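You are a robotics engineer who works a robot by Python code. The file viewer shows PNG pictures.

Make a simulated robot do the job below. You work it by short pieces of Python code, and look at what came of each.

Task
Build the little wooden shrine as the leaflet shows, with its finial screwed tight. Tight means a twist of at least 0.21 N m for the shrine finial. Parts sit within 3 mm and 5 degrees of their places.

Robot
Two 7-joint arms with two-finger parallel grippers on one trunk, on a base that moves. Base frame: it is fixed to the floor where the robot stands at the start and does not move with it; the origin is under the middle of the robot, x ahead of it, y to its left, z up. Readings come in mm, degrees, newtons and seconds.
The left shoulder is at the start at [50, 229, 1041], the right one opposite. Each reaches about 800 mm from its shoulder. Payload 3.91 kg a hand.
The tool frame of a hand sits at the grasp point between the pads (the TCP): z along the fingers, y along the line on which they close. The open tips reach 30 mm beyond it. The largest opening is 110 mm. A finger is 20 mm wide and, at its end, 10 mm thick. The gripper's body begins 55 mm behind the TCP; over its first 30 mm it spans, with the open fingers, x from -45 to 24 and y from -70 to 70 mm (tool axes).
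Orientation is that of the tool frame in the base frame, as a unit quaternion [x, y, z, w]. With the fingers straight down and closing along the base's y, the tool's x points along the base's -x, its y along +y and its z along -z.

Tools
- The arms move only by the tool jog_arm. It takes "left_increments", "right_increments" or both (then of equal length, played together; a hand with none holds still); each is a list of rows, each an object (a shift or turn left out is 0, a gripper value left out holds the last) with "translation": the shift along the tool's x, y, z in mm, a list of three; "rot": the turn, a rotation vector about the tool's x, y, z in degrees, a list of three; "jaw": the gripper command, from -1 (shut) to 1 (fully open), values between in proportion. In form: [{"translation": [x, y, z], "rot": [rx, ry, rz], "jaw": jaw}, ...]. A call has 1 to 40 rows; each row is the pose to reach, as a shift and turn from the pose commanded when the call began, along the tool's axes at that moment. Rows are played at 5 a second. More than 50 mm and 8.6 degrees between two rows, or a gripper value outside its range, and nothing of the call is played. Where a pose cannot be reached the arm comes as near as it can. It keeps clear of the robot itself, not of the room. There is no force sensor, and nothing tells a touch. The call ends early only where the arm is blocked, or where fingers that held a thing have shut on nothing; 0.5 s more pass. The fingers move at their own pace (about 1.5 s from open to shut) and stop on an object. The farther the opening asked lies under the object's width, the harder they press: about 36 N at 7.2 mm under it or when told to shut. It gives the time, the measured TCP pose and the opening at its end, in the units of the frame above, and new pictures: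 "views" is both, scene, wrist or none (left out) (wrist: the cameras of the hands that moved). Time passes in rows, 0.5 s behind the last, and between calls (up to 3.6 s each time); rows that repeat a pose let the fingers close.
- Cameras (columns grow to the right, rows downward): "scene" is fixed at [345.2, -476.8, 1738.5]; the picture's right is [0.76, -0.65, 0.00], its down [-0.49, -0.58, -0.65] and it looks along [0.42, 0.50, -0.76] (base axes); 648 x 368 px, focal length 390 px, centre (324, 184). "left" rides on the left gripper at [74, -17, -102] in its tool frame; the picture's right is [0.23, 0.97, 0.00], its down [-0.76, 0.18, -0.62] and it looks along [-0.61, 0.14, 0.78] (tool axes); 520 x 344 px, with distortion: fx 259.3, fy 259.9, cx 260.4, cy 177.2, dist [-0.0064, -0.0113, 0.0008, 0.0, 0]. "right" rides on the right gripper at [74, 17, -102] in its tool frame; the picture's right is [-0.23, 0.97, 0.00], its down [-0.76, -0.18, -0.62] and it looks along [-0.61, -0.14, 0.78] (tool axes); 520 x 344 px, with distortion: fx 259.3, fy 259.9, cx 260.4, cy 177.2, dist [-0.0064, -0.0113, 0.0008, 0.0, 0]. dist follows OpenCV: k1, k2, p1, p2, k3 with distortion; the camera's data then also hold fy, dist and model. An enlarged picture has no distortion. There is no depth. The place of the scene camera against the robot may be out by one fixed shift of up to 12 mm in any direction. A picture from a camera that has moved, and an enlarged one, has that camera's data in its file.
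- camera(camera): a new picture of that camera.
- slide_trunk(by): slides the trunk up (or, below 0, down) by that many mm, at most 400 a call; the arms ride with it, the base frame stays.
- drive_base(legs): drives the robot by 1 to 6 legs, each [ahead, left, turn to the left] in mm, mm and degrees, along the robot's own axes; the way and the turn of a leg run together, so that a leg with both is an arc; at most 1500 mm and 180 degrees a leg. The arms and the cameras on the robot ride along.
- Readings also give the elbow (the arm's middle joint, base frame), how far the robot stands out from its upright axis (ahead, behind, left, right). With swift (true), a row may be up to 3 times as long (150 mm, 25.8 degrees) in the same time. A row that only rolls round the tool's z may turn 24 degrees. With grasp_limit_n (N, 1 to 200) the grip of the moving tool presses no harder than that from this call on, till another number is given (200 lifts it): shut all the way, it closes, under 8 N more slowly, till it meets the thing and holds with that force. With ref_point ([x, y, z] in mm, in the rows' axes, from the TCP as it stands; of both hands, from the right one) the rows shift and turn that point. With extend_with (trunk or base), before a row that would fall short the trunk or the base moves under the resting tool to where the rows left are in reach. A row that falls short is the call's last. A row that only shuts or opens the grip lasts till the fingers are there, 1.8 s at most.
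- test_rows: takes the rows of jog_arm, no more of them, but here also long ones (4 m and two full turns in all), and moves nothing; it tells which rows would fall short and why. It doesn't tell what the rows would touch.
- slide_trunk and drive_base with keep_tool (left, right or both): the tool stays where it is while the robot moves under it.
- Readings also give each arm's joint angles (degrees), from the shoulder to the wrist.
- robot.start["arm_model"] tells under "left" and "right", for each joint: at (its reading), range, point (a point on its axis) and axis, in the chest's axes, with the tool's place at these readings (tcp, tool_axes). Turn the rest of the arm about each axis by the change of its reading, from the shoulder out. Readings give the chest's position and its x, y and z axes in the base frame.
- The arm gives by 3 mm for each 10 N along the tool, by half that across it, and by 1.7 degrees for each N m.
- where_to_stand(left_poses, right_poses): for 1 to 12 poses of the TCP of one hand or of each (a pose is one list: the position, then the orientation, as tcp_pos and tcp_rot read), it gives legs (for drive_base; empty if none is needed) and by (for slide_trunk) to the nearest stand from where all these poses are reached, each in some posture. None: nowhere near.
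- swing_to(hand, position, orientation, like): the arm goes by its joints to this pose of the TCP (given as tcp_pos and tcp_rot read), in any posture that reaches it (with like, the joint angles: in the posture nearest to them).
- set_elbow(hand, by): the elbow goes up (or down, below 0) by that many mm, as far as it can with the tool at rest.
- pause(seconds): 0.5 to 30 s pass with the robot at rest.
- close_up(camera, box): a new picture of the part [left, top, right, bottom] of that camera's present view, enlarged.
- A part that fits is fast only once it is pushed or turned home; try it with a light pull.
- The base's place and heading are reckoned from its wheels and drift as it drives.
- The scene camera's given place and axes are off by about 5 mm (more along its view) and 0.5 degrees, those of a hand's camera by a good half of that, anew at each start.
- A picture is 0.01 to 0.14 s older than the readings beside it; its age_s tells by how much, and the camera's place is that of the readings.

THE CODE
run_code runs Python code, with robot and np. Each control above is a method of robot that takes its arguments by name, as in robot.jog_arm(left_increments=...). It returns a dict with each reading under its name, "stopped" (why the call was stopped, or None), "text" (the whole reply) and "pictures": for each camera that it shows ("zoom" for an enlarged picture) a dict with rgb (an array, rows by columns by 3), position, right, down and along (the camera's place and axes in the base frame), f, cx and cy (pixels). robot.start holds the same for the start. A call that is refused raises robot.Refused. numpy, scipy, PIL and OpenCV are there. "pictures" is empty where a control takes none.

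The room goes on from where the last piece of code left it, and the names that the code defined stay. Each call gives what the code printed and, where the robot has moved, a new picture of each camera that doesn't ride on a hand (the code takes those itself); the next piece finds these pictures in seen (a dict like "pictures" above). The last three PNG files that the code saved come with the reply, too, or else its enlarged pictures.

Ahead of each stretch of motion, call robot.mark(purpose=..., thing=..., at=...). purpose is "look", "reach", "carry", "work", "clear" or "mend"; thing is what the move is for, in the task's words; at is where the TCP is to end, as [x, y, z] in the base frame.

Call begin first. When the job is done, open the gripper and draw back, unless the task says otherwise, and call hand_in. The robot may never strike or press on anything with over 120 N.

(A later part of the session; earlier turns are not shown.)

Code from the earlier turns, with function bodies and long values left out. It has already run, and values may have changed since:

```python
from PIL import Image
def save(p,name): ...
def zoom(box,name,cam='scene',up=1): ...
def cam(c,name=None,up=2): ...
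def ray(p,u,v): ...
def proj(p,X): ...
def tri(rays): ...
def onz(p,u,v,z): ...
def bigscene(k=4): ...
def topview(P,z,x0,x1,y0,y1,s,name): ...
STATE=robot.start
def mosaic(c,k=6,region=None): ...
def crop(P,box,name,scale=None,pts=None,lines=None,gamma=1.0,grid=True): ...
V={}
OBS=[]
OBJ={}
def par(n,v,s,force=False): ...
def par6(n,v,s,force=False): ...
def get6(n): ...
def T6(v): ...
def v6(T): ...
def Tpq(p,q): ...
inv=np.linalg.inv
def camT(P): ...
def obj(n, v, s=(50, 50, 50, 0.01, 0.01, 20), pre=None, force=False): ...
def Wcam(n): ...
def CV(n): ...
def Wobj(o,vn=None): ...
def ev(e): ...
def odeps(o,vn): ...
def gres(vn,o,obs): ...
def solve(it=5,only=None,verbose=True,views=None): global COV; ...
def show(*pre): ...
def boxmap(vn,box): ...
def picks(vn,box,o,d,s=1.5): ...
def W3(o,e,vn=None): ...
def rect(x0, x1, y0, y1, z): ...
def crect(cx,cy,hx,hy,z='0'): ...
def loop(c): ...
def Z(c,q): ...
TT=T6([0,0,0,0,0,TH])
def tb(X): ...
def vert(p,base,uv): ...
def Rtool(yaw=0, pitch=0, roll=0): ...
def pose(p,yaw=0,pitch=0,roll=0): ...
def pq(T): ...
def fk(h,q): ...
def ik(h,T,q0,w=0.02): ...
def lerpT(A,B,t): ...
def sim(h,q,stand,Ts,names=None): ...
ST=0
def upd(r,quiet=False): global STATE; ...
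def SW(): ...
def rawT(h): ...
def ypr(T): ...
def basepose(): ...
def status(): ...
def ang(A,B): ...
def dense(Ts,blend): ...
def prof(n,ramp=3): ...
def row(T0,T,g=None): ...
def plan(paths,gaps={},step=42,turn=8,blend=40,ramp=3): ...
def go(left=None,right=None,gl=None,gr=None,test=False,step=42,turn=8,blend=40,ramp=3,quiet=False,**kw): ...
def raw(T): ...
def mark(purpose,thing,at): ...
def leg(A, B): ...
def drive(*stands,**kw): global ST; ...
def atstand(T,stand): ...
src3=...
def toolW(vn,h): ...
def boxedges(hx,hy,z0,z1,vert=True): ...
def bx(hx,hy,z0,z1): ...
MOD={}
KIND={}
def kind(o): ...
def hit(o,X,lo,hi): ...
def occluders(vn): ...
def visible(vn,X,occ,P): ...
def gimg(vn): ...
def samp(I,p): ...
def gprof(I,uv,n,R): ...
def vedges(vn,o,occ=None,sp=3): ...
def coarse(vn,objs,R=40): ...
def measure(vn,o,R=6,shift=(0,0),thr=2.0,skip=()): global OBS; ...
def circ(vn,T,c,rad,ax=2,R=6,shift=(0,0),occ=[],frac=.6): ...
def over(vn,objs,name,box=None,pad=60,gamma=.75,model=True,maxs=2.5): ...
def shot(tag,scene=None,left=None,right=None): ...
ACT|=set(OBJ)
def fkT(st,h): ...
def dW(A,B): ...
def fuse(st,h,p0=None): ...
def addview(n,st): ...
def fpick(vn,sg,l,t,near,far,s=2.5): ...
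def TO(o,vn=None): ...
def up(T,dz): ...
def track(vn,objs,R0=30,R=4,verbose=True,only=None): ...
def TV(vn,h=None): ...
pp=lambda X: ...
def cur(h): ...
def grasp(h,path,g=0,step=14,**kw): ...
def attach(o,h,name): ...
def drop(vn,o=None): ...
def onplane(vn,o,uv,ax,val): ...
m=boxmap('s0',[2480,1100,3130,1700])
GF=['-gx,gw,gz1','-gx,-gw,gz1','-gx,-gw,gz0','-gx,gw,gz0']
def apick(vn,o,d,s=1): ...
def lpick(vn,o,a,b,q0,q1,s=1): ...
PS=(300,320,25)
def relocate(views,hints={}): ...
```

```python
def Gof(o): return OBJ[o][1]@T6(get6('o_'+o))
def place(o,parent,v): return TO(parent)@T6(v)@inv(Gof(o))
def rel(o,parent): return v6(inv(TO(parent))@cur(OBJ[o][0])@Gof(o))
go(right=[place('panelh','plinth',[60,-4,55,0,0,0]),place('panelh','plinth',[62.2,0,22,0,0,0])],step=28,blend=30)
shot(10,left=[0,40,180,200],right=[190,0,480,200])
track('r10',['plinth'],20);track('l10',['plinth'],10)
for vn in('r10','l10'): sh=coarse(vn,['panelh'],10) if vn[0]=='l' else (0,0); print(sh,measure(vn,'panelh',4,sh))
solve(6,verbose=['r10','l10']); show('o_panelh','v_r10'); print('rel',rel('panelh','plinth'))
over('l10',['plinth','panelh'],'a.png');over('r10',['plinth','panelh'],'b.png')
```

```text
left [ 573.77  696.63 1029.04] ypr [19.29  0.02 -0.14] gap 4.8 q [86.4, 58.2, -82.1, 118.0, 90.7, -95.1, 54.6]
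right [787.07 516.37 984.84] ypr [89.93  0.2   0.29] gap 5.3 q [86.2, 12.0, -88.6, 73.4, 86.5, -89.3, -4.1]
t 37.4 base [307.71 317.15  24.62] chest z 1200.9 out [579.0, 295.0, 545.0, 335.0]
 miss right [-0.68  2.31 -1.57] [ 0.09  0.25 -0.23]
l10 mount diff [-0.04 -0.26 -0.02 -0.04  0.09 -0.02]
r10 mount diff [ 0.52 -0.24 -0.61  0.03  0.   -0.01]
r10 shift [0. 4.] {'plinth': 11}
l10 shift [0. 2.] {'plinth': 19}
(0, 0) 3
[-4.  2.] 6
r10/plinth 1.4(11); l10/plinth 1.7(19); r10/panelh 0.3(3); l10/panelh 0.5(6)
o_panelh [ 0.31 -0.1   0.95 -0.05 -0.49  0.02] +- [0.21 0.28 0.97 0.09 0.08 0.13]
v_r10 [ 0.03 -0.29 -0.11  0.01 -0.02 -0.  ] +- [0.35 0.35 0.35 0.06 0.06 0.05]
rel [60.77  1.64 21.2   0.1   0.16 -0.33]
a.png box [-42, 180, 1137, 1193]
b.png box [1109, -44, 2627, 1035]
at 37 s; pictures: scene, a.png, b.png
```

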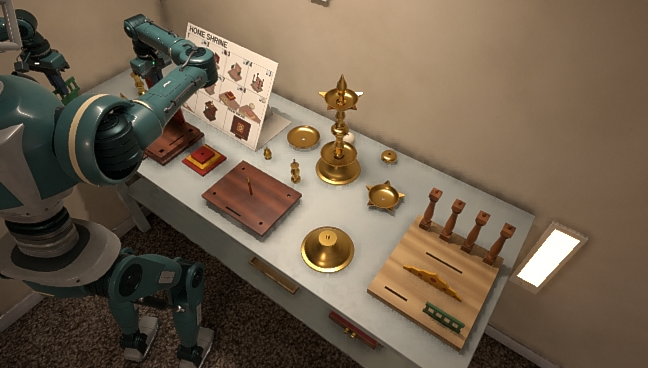

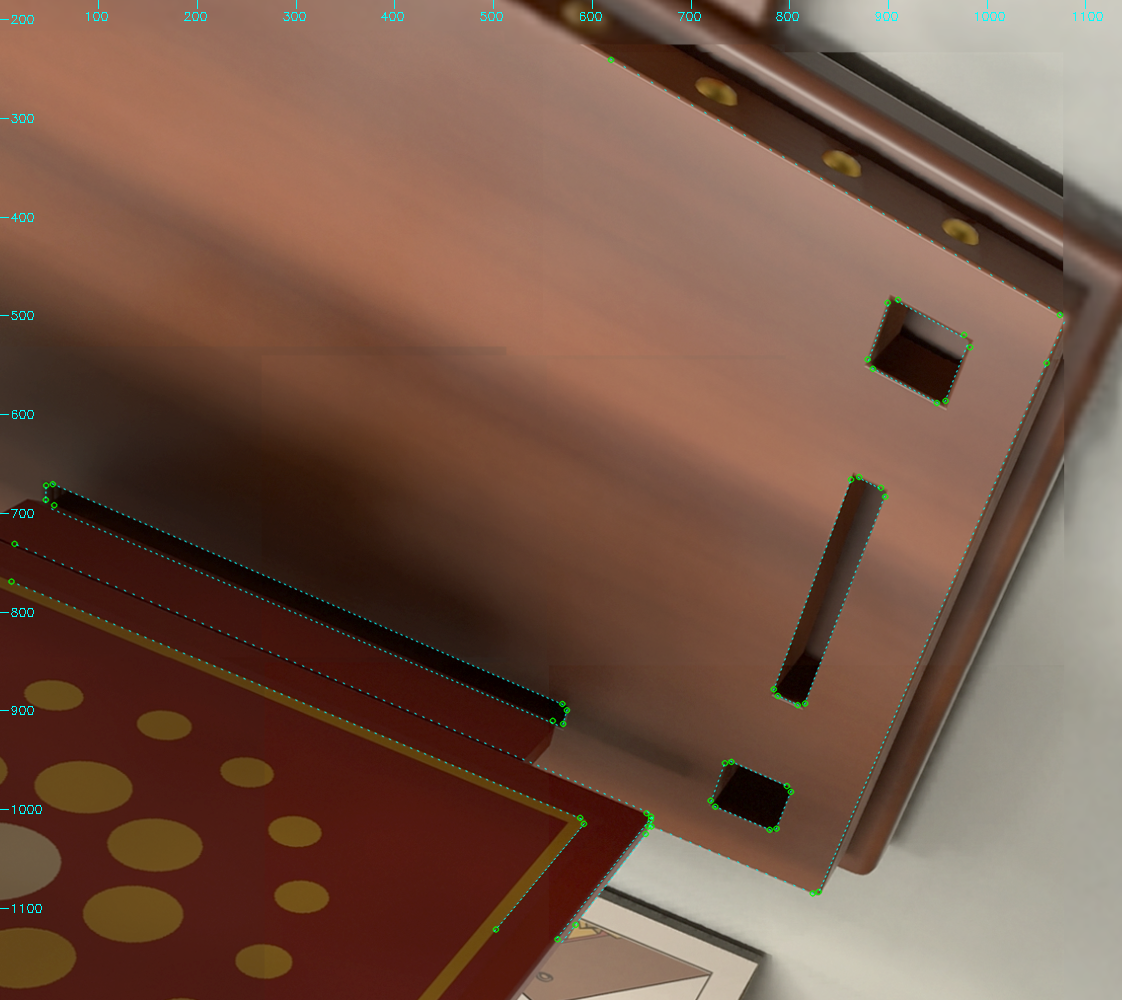

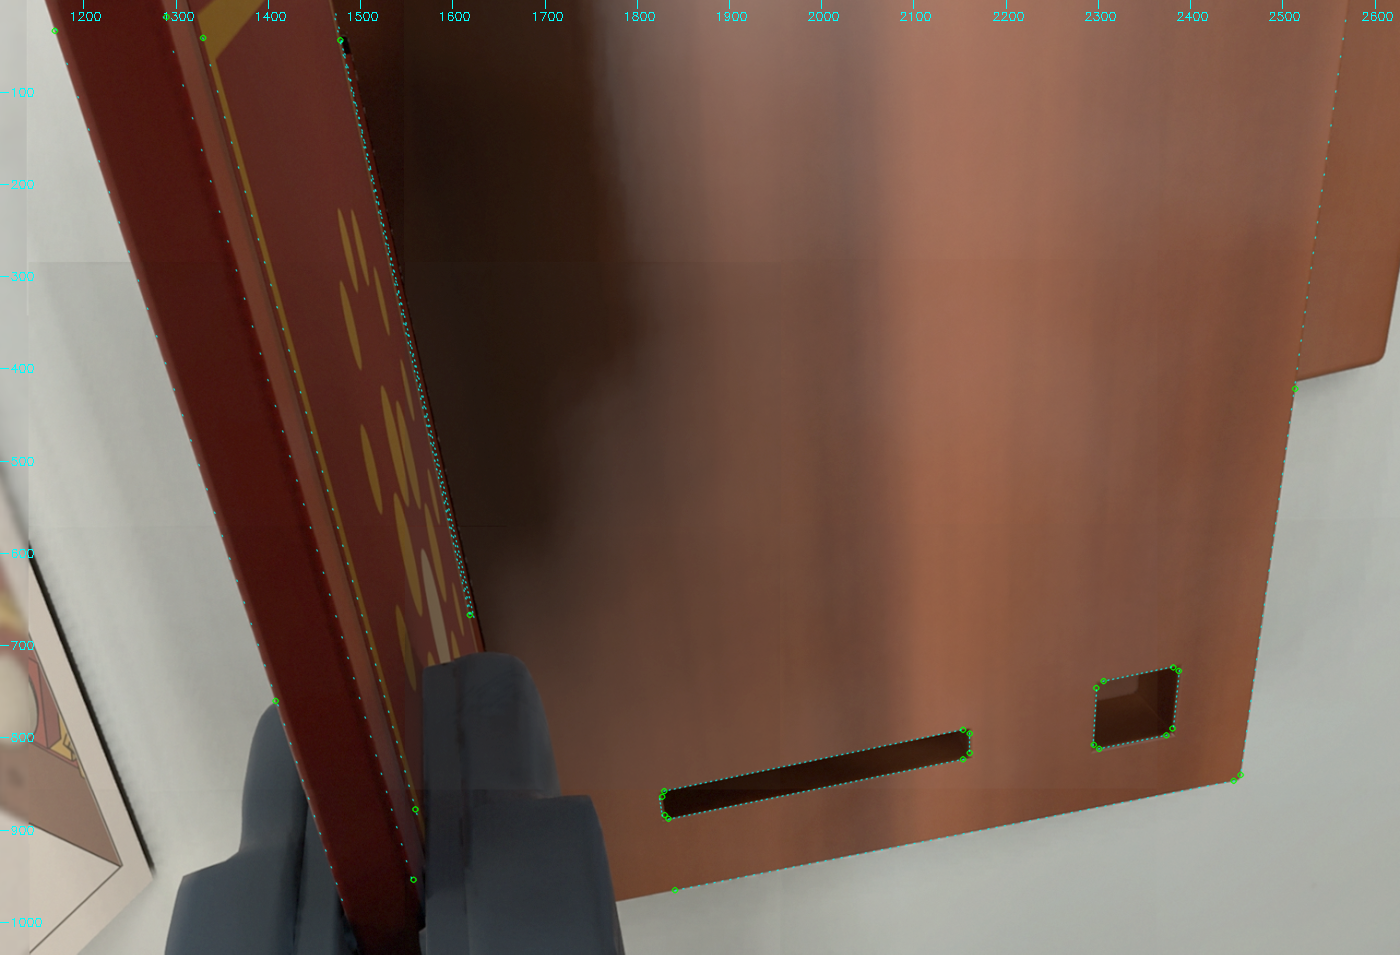

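```python
def fine(o,parent,v,step=2.5,**kw):
    h=OBJ[o][0]; return go(**{h:place(o,parent,v)},step=step,turn=1,ramp=1.5,quiet=True,**kw)
fine('panelh','plinth',[62.15,0,17.5,0,0,0])
shot(11,left=[0,40,180,200],right=[190,0,480,200])
track('r11',['plinth'],14);track('l11',['plinth'],10)
for vn in('r11','l11'): measure(vn,'panelh',4)
solve(6,verbose=['r11','l11']); show('o_panelh','v_r11'); print('rel',rel('panelh','plinth'))
over('l11',['plinth','panelh'],'a.png',box=[0,600,700,1050],gamma=.45,model=False)
```

```text
miss right [ 1.03 -1.91  1.53] [-0.25 -0.1   0.07]
l11 mount diff [-0.05 -0.27 -0.04 -0.04  0.09  0.01]
r11 mount diff [ 0.08 -0.12 -0.19  0.04  0.04  0.01]
r11 shift [ 2. -2.] {'plinth': 12}
l11 shift [-2.  0.] {'plinth': 18}
r11/plinth 0.6(12); l11/plinth 1.2(18); r11/panelh 0.3(3); l11/panelh 0.8(4)
o_panelh [ 0.36  0.03  0.96 -0.02 -0.5   0.  ] +- [0.2  0.27 0.96 0.08 0.08 0.12]
v_r11 [-0.23  0.42  0.33 -0.    0.04 -0.08] +- [0.32 0.33 0.28 0.06 0.05 0.05]
rel [63.94 -1.86 18.96 -0.26 -0.14  0.16]
a.png box [0, 600, 700, 1050]
at 38 s; pictures: scene, a.png
```

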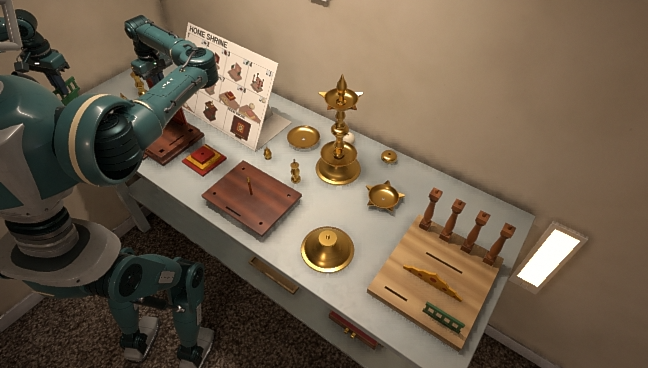

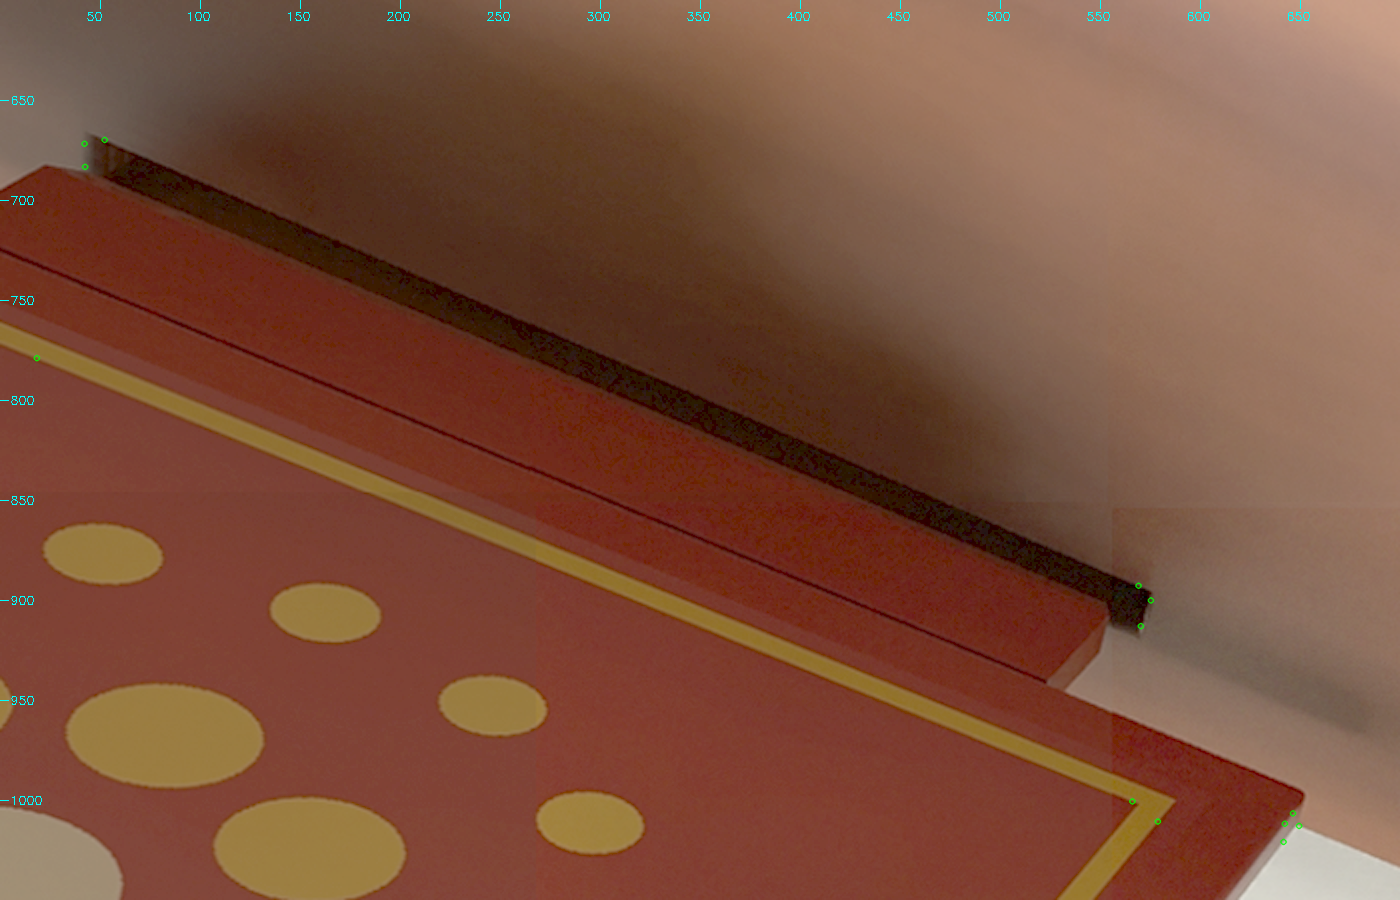

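```python
def rowsto(h,Ts,gaps=None,T0=None,**kw):
    T0=cur(h) if T0 is None else T0
    r=upd(robot.jog_arm(**{h+'_increments':[row(T0,T,None if gaps is None else gaps[i]) for i,T in enumerate(Ts)]},**kw),True)
    print(' miss',h,dW(cur(h),Ts[-1]),'gap',STATE[h+'_finger_gap'],'t',STATE['clock']); CMD[h]=Ts[-1]; return r
CMD={}
rowsto('right',[place('panelh','plinth',[62.3,-.15,z,-.1,0,0.05]) for z in (18,16.5,15,13.5,12)])
shot(12,left=[0,40,180,200],right=[190,0,480,200])
track('r12',['plinth'],14);track('l12',['plinth'],10)
for vn in('r12','l12'): measure(vn,'panelh',4)
solve(6,verbose=['r12','l12']); show('o_panelh','v_r12'); print('rel',rel('panelh','plinth'))
over('l12',['plinth','panelh'],'a.png',box=[0,600,700,1050],gamma=.45,model=False)
```

```text
miss right [-1.45  0.   -1.09 -0.01  0.15  0.03] gap 5.3 t 39.8
l12 mount diff [-0.04 -0.27 -0.03 -0.04  0.09 -0.02]
r12 mount diff [ 0.18 -0.21 -0.12  0.    0.04 -0.01]
r12 shift [ 4. -4.] {'plinth': 11}
l12 shift [0. 2.] {'plinth': 17}
r12/plinth 1.0(11); l12/plinth 1.3(17); r12/panelh 0.2(3); l12/panelh 1.4(6)
o_panelh [ 0.38  0.09  1.03 -0.01 -0.52  0.01] +- [0.2  0.27 0.95 0.08 0.07 0.11]
v_r12 [-0.13  0.4   0.55 -0.04 -0.05 -0.01] +- [0.31 0.31 0.27 0.05 0.05 0.05]
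rel [61.21  0.54 10.89 -0.11  0.06  0.06]
a.png box [0, 600, 700, 1050]
at 40 s; pictures: scene, a.png
```

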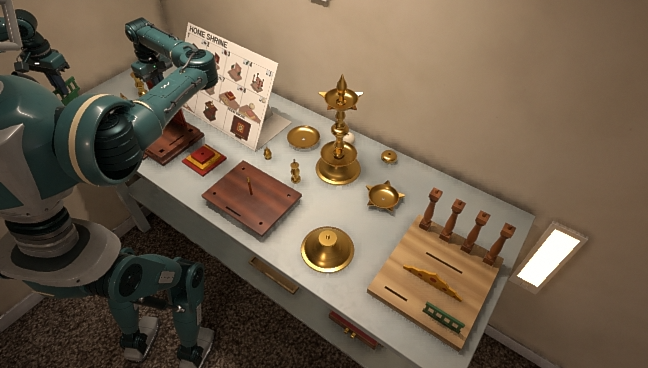

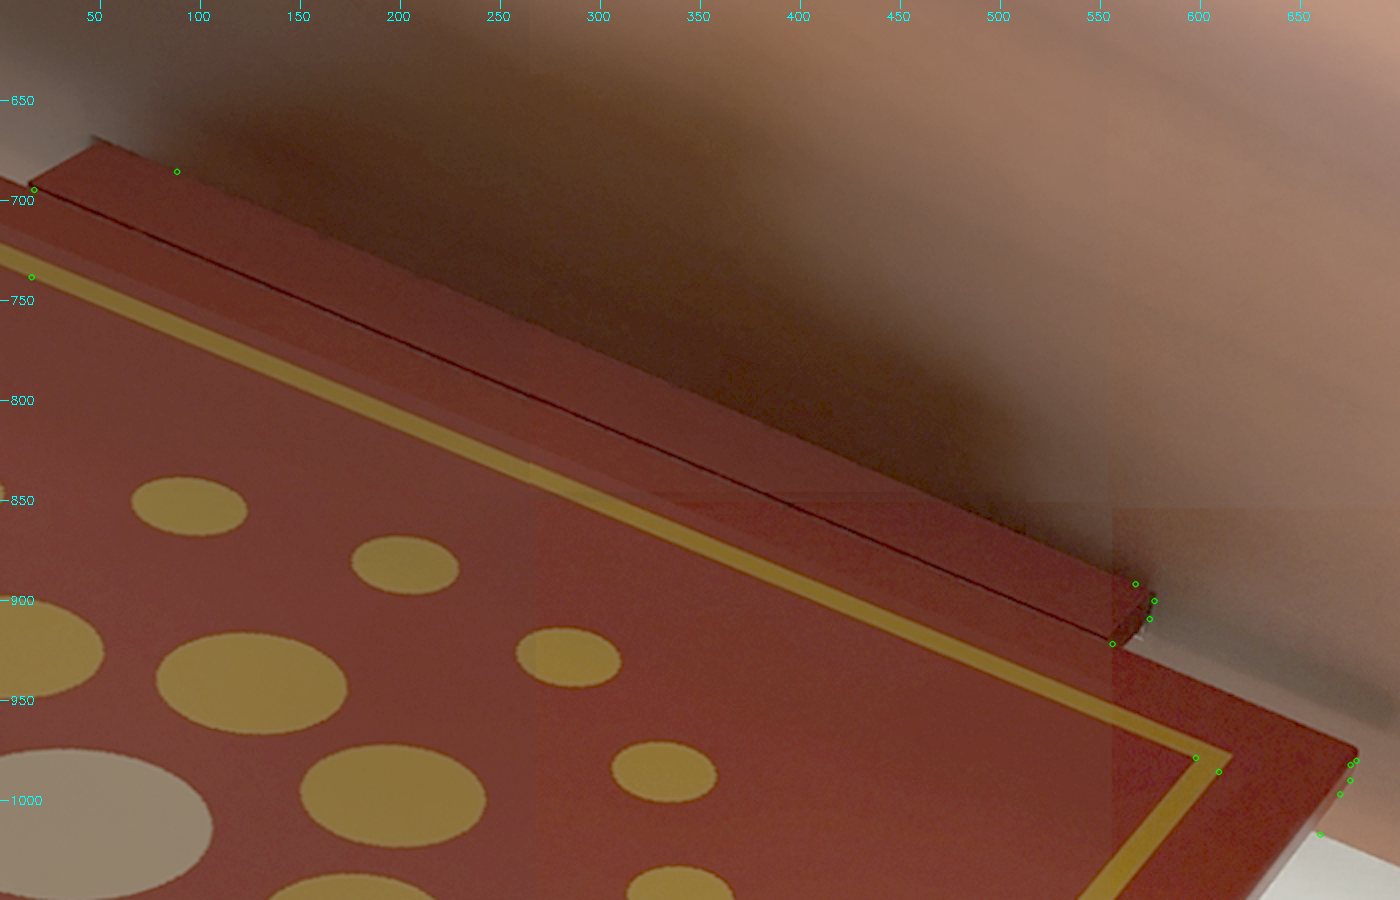

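```python
def push(h,dzs,dxy=(0,0),gaps=None,**kw):
    c=cur(h); Ts=[]
    for dz in dzs: T=up(c,dz); T[:2,3]+=dxy; Ts.append(T)
    return rowsto(h,Ts,gaps,**kw)
def look2(tag,o,parent='plinth',left=None,right=None,fixed=None,R0=16):
    shot(tag,left=left,right=right); vs=[c+str(tag) for c,r in (('l',left),('r',right)) if r is not None]
    for vn in vs: track(vn,fixed or [parent],R0)
    for vn in vs: measure(vn,o,4)
    solve(6,verbose=vs,only=['v_%s.'%v for v in vs]+['o_%s.'%o]); print('rel',rel(o,parent))
mark('work','back panel',place('panelh','plinth',[62.15,0,0,0,0,0]))
push('right',[-3,-6,-9,-11.5,-13,-14.3])
look2(13,'panelh',left=[0,40,180,200],right=[190,0,480,200])
over('l13',['plinth','panelh'],'a.png',box=[0,600,700,1050],gamma=.45,model=False)
```

```text
miss right [-0.37 -0.83  5.37  0.17  0.01  0.04] gap 5.3 t 41.1
l13 mount diff [-0.29  0.02 -0.06 -0.04  0.04 -0.04]
r13 mount diff [-0.25 -0.28 -0.12  0.05  0.03 -0.06]
l13 shift [2. 2.] {'plinth': 16}
r13 shift [ 4. -2.] {'plinth': 11}
l13/plinth 1.4(16); r13/plinth 0.7(11); l13/panelh 1.1(6); r13/panelh 0.3(3)
rel [61.51  0.31  1.73  0.04  0.04  0.1 ]
a.png box [0, 600, 700, 1050]
at 41 s; pictures: scene, a.png
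```

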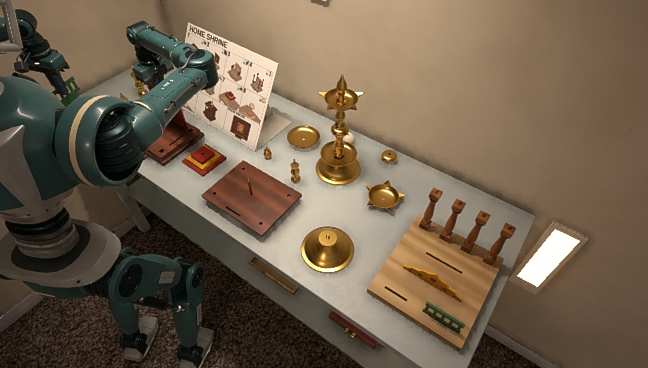

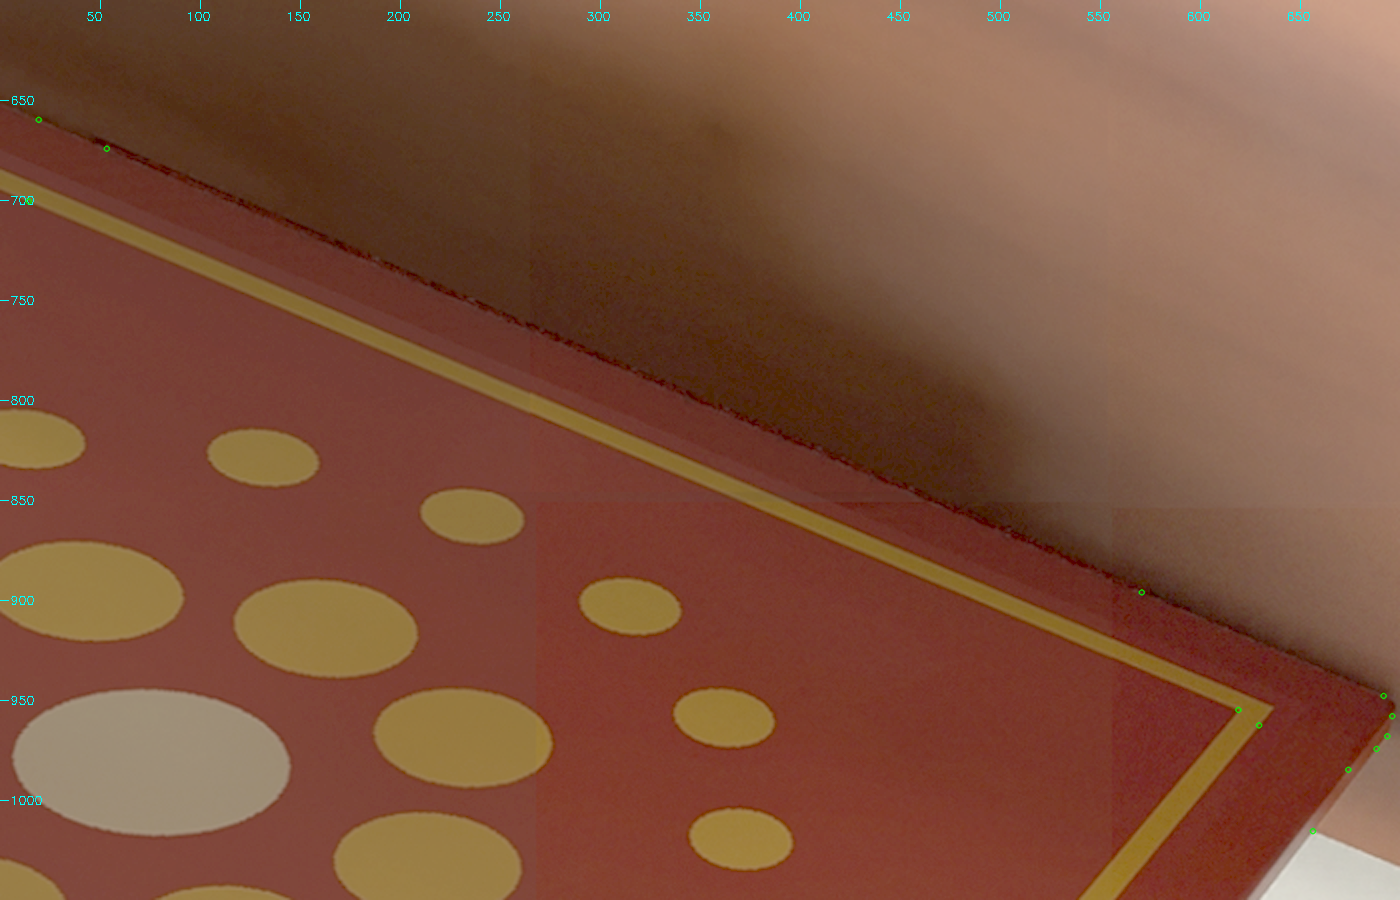

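```python
par('gd',3,1)
GI=['-gx,gw-gd,gz1-gd','-gx,-gw+gd,gz1-gd','-gx,-gw+gd,gz0+gd','-gx,gw-gd,gz0+gd']
MOD['panel']['e']=boxedges('nt','nw',0,'nh')+loop(GF)+loop(GI)
MOD['panel']['pol']={**{e:('-gx,0,70',1) for e in loop(GF)},**{e:('-gx,0,70',-1) for e in loop(GI)}}
ms=src3[src3.index('def measure'):src3.index('def circ')]
ms=ms.replace("ds,G=gprof(I,uv,n,Re+4); best=None;","pol=MOD[kind(o)].get('pol',{}).get((e['a'],e['b'])); Re=R if pol else Re; sg=0 if pol is None else pol[1]*np.sign((proj(P,W3(o,pol[0],vn))-e['uv'][0])@n)\n        ds,G=gprof(I,uv,n,Re+4); best=None;")
ms=ms.replace("g=np.linalg.norm(G[np.arange(len(s))[:,None],ii[None]+off[:,None]].mean(0),axis=-1)","gm=G[np.arange(len(s))[:,None],ii[None]+off[:,None]].mean(0); g=np.linalg.norm(gm,axis=-1)*(gm[:,1]*sg>=0)")
ms=ms.replace("MOD[kind(o)]['s']*e['px']","(.1 if pol else MOD[kind(o)]['s'])*e['px']")
exec(ms)
for it in range(2):
    for vn in ('s0','l3','l4','l5','l6'): measure(vn,'panel',5)
    for vn in ('s8','r8','l10','l11','l12','l13','r10','r11','r12','r13'): measure(vn,'panelh',7-3*it)
    solve(8,verbose=['l10','l11','l12','l13','s8'] if it else False)
show('o_panelh','gw gz0 gz1 gd gx tw tl tt nt nw nh bx')
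for k in (10,11,12,13): print(k,v6(inv(TO('plinth'))@TO('panelh','r%d'%k)))
over('l13',['plinth','panelh'],'a.png',box=[420,800,740,1060],gamma=.45)
```

```text
s8/panelh 0.8(15); l10/plinth 1.7(19); l11/plinth 1.3(18); l12/plinth 1.3(17); l13/plinth 1.4(16); l10/panelh 0.5(8); l11/panelh 0.5(8); l12/panelh 0.4(8); l13/panelh 0.6(8)
o_panelh [ 0.42 -0.15  0.24 -0.06 -0.45 -0.1 ] +- [0.18 0.24 0.94 0.05 0.07 0.06]
gw=67.53(0.07) gz0=9.68(0.14) gz1=130.99(0.39) gd=2.52(0.04) gx=3.15(0.07) tw=50.17(0.12) tl=12.78(0.47) tt=2.88(0.12) nt=2.83(0.04) nw=77.11(0.08) nh=140.35(0.32) bx=62.28(0.08)
10 [61.42  1.35 20.53  0.08  0.21 -0.3 ]
11 [63.92 -1.57 16.91 -0.24 -0.03  0.18]
12 [61.51  0.42  9.58 -0.15  0.14  0.11]
13 [61.6   0.29  0.2   0.01  0.13  0.13]
a.png box [420, 800, 740, 1060]
at 41 s; pictures: a.png
```

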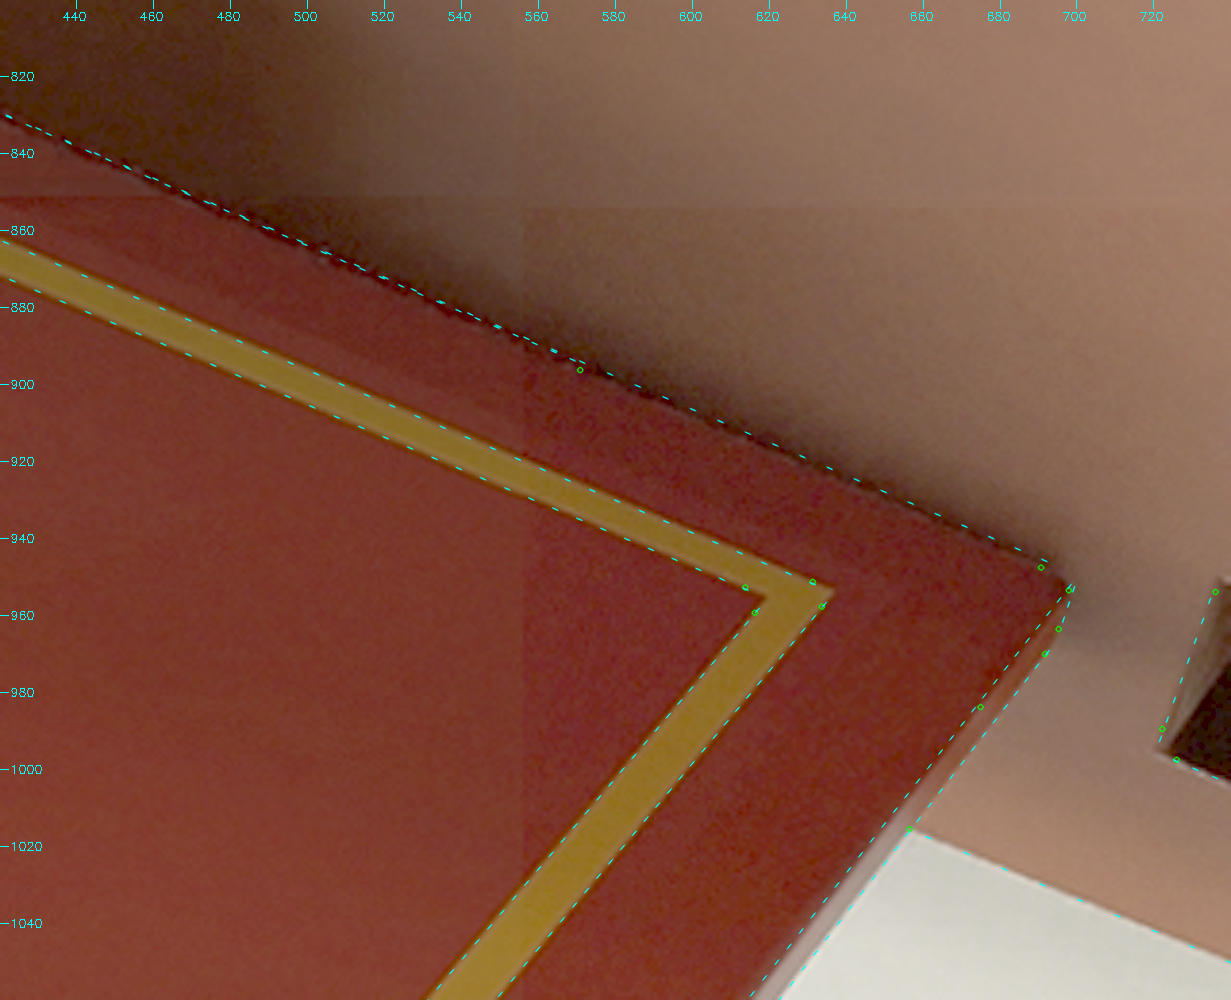

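```python
push('right',[3,5.5,6.6])
look2(14,'panelh',left=[0,40,180,200],right=[190,0,480,200])
measure('l14','panelh',7); solve(6,verbose=['l14'],only=['v_l14.','v_r14.']); print(rel('panelh','plinth')); show('v_l14','v_r14')
```

```text
miss right [ 0.39  1.02 -4.7   0.06 -0.18  0.05] gap 5.3 t 42.0
l14 mount diff [-0.29  0.    0.01 -0.04  0.07 -0.05]
r14 mount diff [ 0.29 -0.27  0.06 -0.04 -0.03  0.  ]
l14 shift [2. 2.] {'plinth': 15}
r14 shift [-2.  6.] {'plinth': 11}
l14/plinth 1.3(15); r14/plinth 1.3(11); l14/panelh 0.3(7); r14/panelh 0.2(5)
rel [61.98  0.45  1.72  0.08 -0.02  0.14]
l14/plinth 1.3(15); l14/panelh 0.7(8)
[61.99  0.43  1.75  0.07 -0.02  0.14]
v_l14 [-0.12 -0.24 -0.03  0.04 -0.02  0.01] +- [0.26 0.33 0.29 0.05 0.04 0.04]
v_r14 [ 0.34 -0.91 -0.27  0.03 -0.05  0.05] +- [0.26 0.23 0.1  0.05 0.05 0.04]
at 42 s; pictures: scene, 651_zoom.png, 652_zoom.png, 653_zoom.png
```

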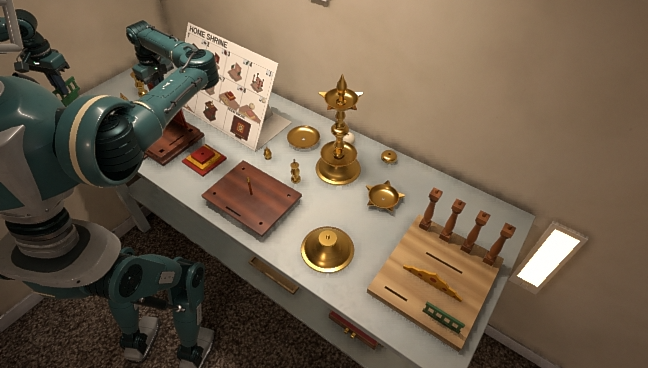

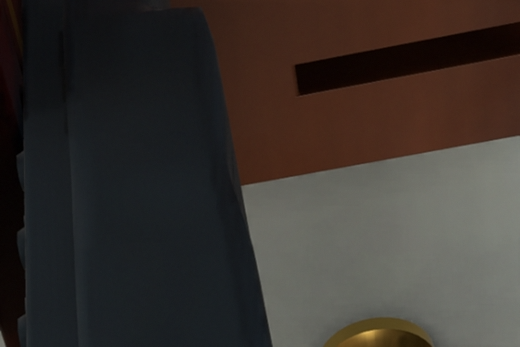

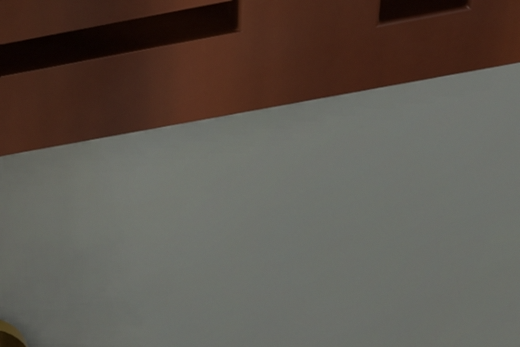

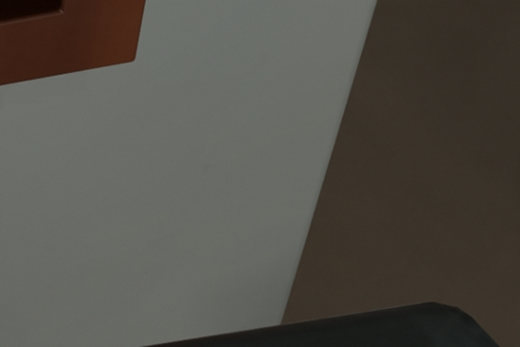

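```python
push('right',[-3,-6,-9,-11.5,-13])
look2(15,'panelh',left=[0,40,180,200],right=[190,0,480,200])
measure('l15','panelh',7); solve(6,verbose=['l15'],only=['v_l15.','v_r15.']); print(rel('panelh','plinth')); show('v_l15','v_r15')
push('right',[5,9.5,12,13.5])
look2(16,'panelh',left=[0,40,180,200],right=[190,0,480,200])
measure('l16','panelh',7); solve(6,verbose=['l16'],only=['v_l16.','v_r16.']); print(rel('panelh','plinth')); show('v_l16','v_r16')
Image.fromarray(np.vstack([np.hstack([crop(V['l%d'%k],[560,860,860,1110],None,scale=2.2,gamma=.5) for k in ks]) for ks in((13,14),(15,16))])).save('a.png')
```

```text
miss right [-1.01  1.42 12.79  0.08 -0.16 -0.01] gap 5.3 t 43.1
l15 mount diff [-0.12  0.08 -0.14 -0.01 -0.01 -0.01]
r15 mount diff [ 0.22 -0.06  0.08  0.04  0.03 -0.01]
l15 shift [-2. -2.] {'plinth': 16}
r15 shift [6. 8.] {'plinth': 11}
l15/plinth 1.8(16); r15/plinth 1.0(11); l15/panelh 0.8(8); r15/panelh 0.3(5)
rel [61.91  0.51  0.35  0.02 -0.27  0.03]
l15/plinth 1.8(16); l15/panelh 0.8(8)
[61.91  0.52  0.35  0.03 -0.27  0.03]
v_l15 [ 0.01  0.25  0.33 -0.04  0.06  0.03] +- [0.25 0.33 0.29 0.05 0.04 0.04]
v_r15 [-0.23 -1.33  0.21  0.07 -0.13  0.03] +- [0.24 0.22 0.1  0.05 0.04 0.04]
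 miss right [  0.09   0.14 -11.03   0.17   0.24   0.12] gap 5.3 t 44.3
l16 mount diff [-0.19  0.2  -0.02 -0.02  0.08 -0.03]
r16 mount diff [-0.13 -0.37 -0.28  0.05 -0.06 -0.03]
l16 shift [-2.  0.] {'plinth': 16}
r16 shift [2. 0.] {'plinth': 11}
l16/plinth 1.6(16); r16/plinth 1.2(11); l16/panelh 1.6(8); r16/panelh 0.4(5)
rel [61.85  0.68  3.01  0.21 -0.09  0.09]
l16/plinth 1.6(16); l16/panelh 0.9(8)
[61.85  0.61  3.09  0.2  -0.09  0.07]
v_l16 [ 0.02 -0.13  0.07 -0.02  0.06  0.06] +- [0.25 0.33 0.29 0.05 0.04 0.04]
v_r16 [-0.03 -0.18 -0.28  0.01 -0.1   0.05] +- [0.26 0.23 0.1  0.05 0.05 0.04]
at 44 s; pictures: scene, a.png
```

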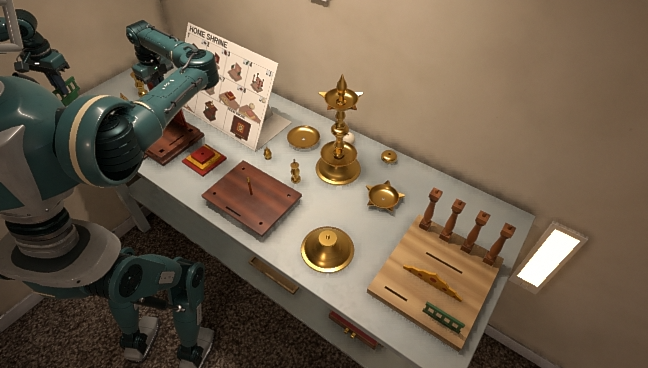

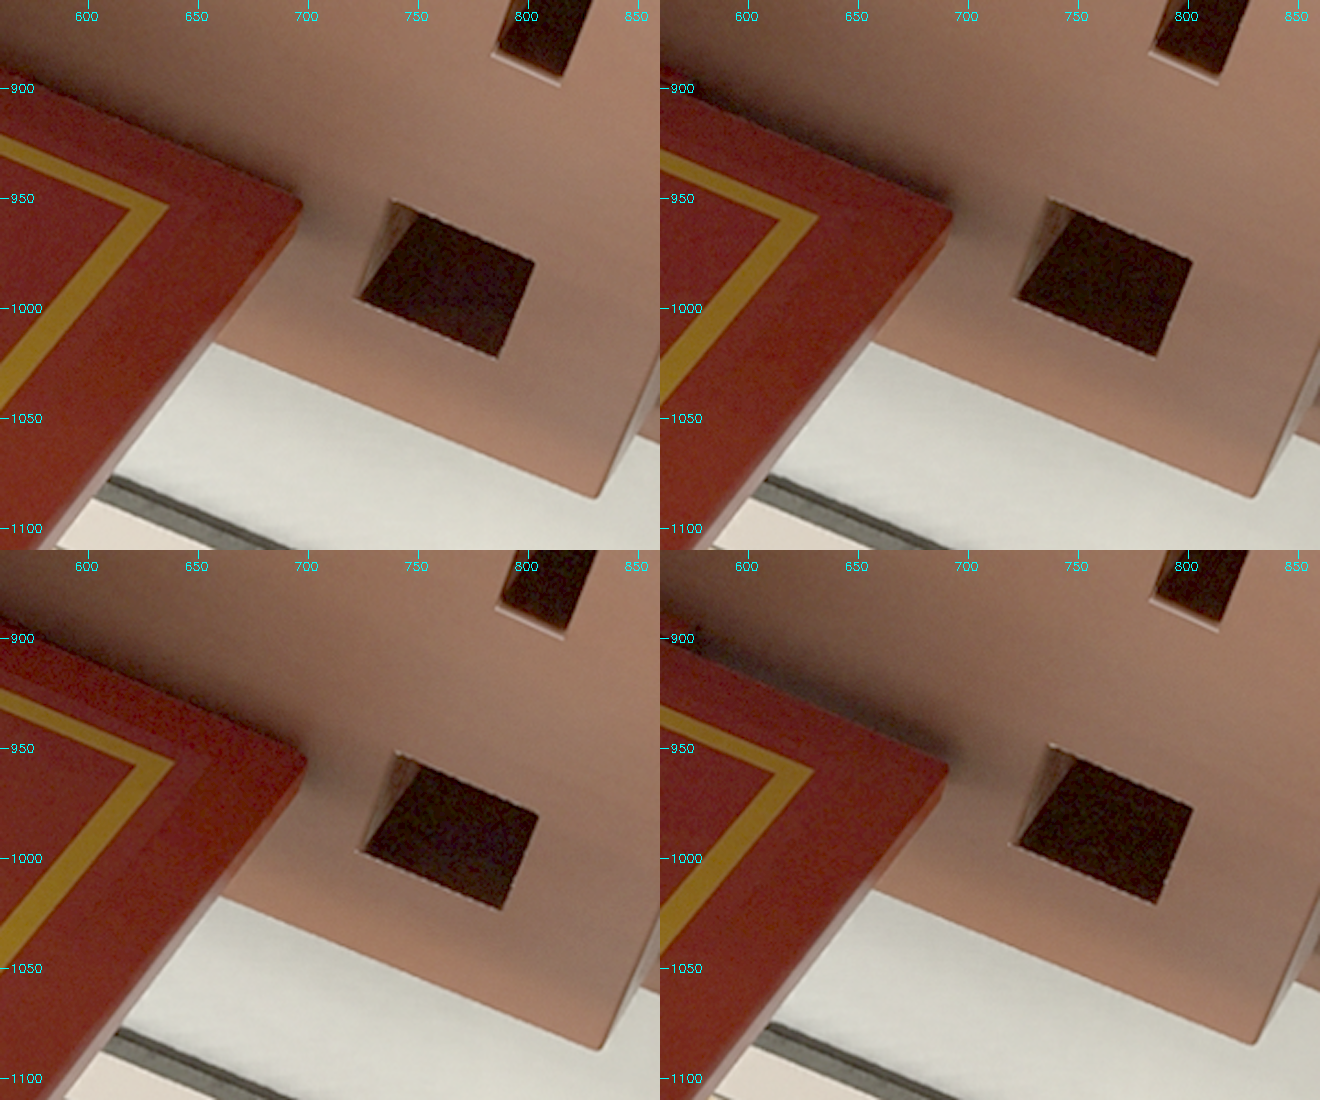

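```python
def prof(n,ramp=3):
    w=np.array([min(1,(i+.7)/ramp,((n-i-.2)/(ramp+1.5))**2) for i in range(n)]); return w
def fromstand(T,stand): return atstand(T,stand)
def detach(o,name,parent='plinth',v=None):
    v=rel(o,parent) if v is None else v
    obj(name,v,(1,1,1,.7,.7,1.5),parent,True); ACT.discard(o); ACT.add(name); KIND[name]=kind(o)
push('right',[-2.5,-4.2,-4.2],gaps=[None,None,26])
detach('panelh','panelA',v=[62,0.3,0,0,0,0])
RS=(300,-440,0)
c=cur('right'); preR=atstand(pose([690,-625,1040],90),RS); print(v6(preR))
mark('clear','back panel',preR)
go(right=[up(c,85),preR],blend=30,step=38)
mark('carry','side rail',place('rail1h','plinth',[0,92.2,0,0,0,90]))
par('uw',30,.3)
MOD['rail']['e']=boxedges('at','aw','ah-ab','ah',False)+loop(crect(0,0,'at','aw','0'))+loop(crect(0,0,'tt','uw','-tl'))
MOD['rail']['b']=[bx('at','aw',0,'ah'),bx('tt','uw','-tl',0)]
picks('l6',[1450,350,1850,850],'rail1h',{'-tt,uw,-tl':(310,340)},1)
drop('l5','rail1h')
V['s9']['hide']=[[(240,500),(320,550),(385,640),(480,575),(560,540),(560,720),(240,720)]]
for it in range(2):
    for vn in('l6','l9','s9'): measure(vn,'rail1h',5)
    solve(6,only=['o_rail1h','uw'],verbose=it==1)
show('o_rail1h','uw'); print(v6(Gof('rail1h')),v6(place('rail1h','plinth',[0,92.2,22,0,0,90])))
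over('l9',['rail1h'],'a.png',gamma=.5)
```

```text
miss right [-1.26  1.72  0.3   0.1   0.07  0.08] gap 25.4 t 45.4
[ 739.6   310.83 1040.    180.      0.    -65.42]
left [ 574.31  695.4  1028.96] ypr [19.23  0.03 -0.13] gap 4.8 q [86.4, 58.2, -82.1, 118.0, 90.7, -95.1, 54.5]
right [ 740.68  309.88 1040.94] ypr [114.24  -0.13   0.3 ] gap 25.4 q [90.7, 50.7, -84.9, 118.8, 93.3, -94.9, -21.7]
t 48.5 base [307.99 316.81  24.58] chest z 1199.7 out [447.0, 295.0, 545.0, 517.0]
 miss right [ 1.07 -0.95  0.94] [-0.24  0.22 -0.34]
l6/rail1h 0.5(9); l9/rail1h 0.5(7); s9/rail1h 1.5(5)
o_rail1h [-0.15  0.26  0.44 -0.02 -0.12 -0.34] +- [0.16 0.15 0.22 0.17 0.13 0.26]
uw=30.07(0.16)
[ -9.76  -0.14  53.55 179.98  -0.16  90.15] [ 715.65  605.4   911.86  179.84   -0.02 -179.78]
a.png box [1494, 336, 1811, 955]
at 48 s; pictures: scene, a.png
```

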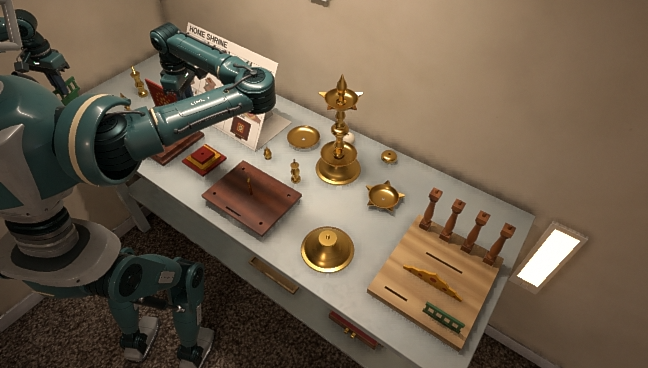

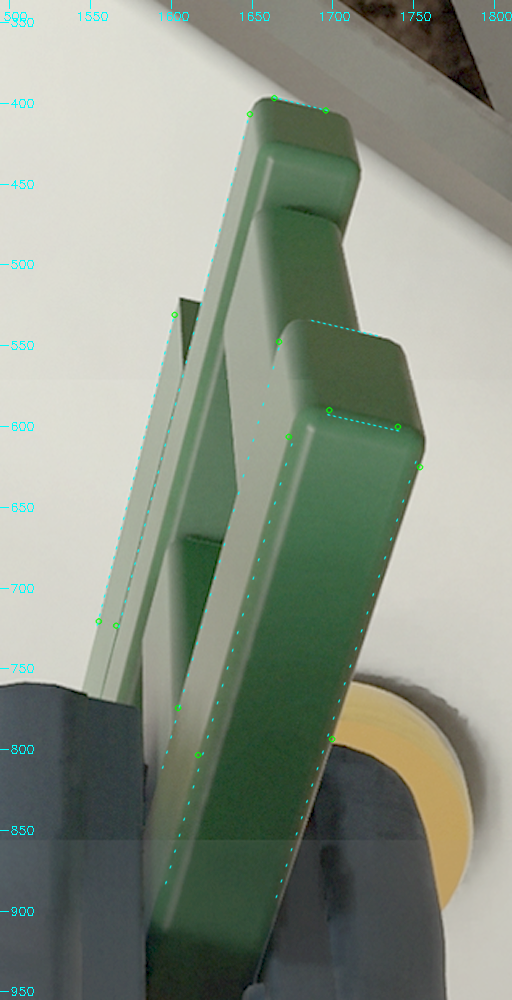

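```python
def roi(c,objs,pad=8):
    p=robot.camera(camera=c)['pictures'][c]; out=[]; H,W=p['rgb'].shape[:2]
    for o in objs:
        T=TO(o) if not isinstance(OBJ[o],tuple) else cur(OBJ[o][0])@Gof(o)
        T=(TT@T) if c=='scene' else raw(T); X=[]
        for lo,hi in MOD[kind(o)]['b']:
            lo,hi=ev(lo),ev(hi); g=np.linspace(0,1,7); X+=[lo+(hi-lo)*[a,b,d] for a in g for b in g for d in g]
        X=np.array(X)@T[:3,:3].T+T[:3,3]; X=X[(X-p['position'])@p['along']>20]
        if len(X)<2: continue
        q=dict(p); q['dist']=None; uv=proj(q,X); uv=uv[(uv[:,0]>-30)&(uv[:,0]<W+30)&(uv[:,1]>-30)&(uv[:,1]<(H if c=='scene' else 265))]
        if len(uv)>1: out.append([*(uv.min(0)-pad),*(uv.max(0)+pad)])
    if not out: return None
    out=np.array(out); return [max(0,out[:,0].min()),max(0,out[:,1].min()),min(W,out[:,2].max()),min(H,out[:,3].max())]
TAG=[16]
def look(held,fixed,cams=('left','right'),parent='plinth',R0=20,free=[]):
    TAG[0]+=1; t=TAG[0]; held=[held] if isinstance(held,str) else list(held or [])
    rg={c:roi(c,held+fixed) for c in cams}; shot(t,**rg); vs=[c[0]+str(t) for c in cams if rg[c] is not None]
    for vn in vs:
        if vn[0]!='s': track(vn,fixed,R0)
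        else: [measure(vn,o,4) for o in fixed]
    for R in (6,4):
        for vn in vs:
            for o in held: measure(vn,o,R)
        solve(6,verbose=vs if R==4 else False,only=['v_%s.'%v for v in vs]+['o_%s.'%o for o in held+free])
    for o in held: print('rel',o,rel(o,parent),' in hand',get6('o_'+o))
    for o in free: show('o_'+o)
    return vs
go(left=[place('rail1h','plinth',[-8,94,65,0,0,90]),place('rail1h','plinth',[0,92.2,21,0,0,90])],step=36,blend=35)
vs=look('rail1h',['plinth','panelA'],free=['panelA'])
for vn,n in zip(vs,'ab'): over(vn,['plinth','rail1h','panelA'],n+'.png')
```

```text
left [715.01 605.92 909.76] ypr [0.36 0.14 0.29] gap 4.8 q [77.0, 25.9, -89.6, 87.1, 78.3, -84.2, 37.7]
right [ 741.58  309.75 1039.81] ypr [114.22  -0.14   0.34] gap 25.4 q [90.7, 50.6, -84.9, 118.7, 93.4, -95.0, -21.6]
t 51.0 base [307.99 316.81  24.58] chest z 1199.5 out [537.0, 295.0, 407.0, 517.0]
 miss left [-0.64  0.52 -1.1 ] [ 0.13 -0.16  0.13]
l17 mount diff [ 0.02 -0.07 -0.2   0.01  0.03  0.06]
r17 mount diff [-0.09  0.38  0.05 -0.01 -0.   -0.1 ]
l17 shift [ 6. -6.] {'plinth': 13, 'panelA': 8}
r17 shift [-4.  0.] {'plinth': 8, 'panelA': 0}
l17/plinth 1.6(13); l17/panelA 0.6(8); r17/plinth 0.8(8); l17/rail1h 0.3(8)
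rel rail1h [ 0.08 92.24 20.64 -0.25 -0.14 90.16]  in hand [-0.15  0.26  0.44 -0.07 -0.14 -0.34]
o_panelA [61.93  0.24  0.08  0.11  0.08  0.27] +- [0.37 0.15 0.37 0.24 0.35 0.22]
a.png box [-44, -41, 2052, 1282]
b.png box [1087, 662, 1720, 967]
at 51 s; pictures: scene, a.png, b.png
```

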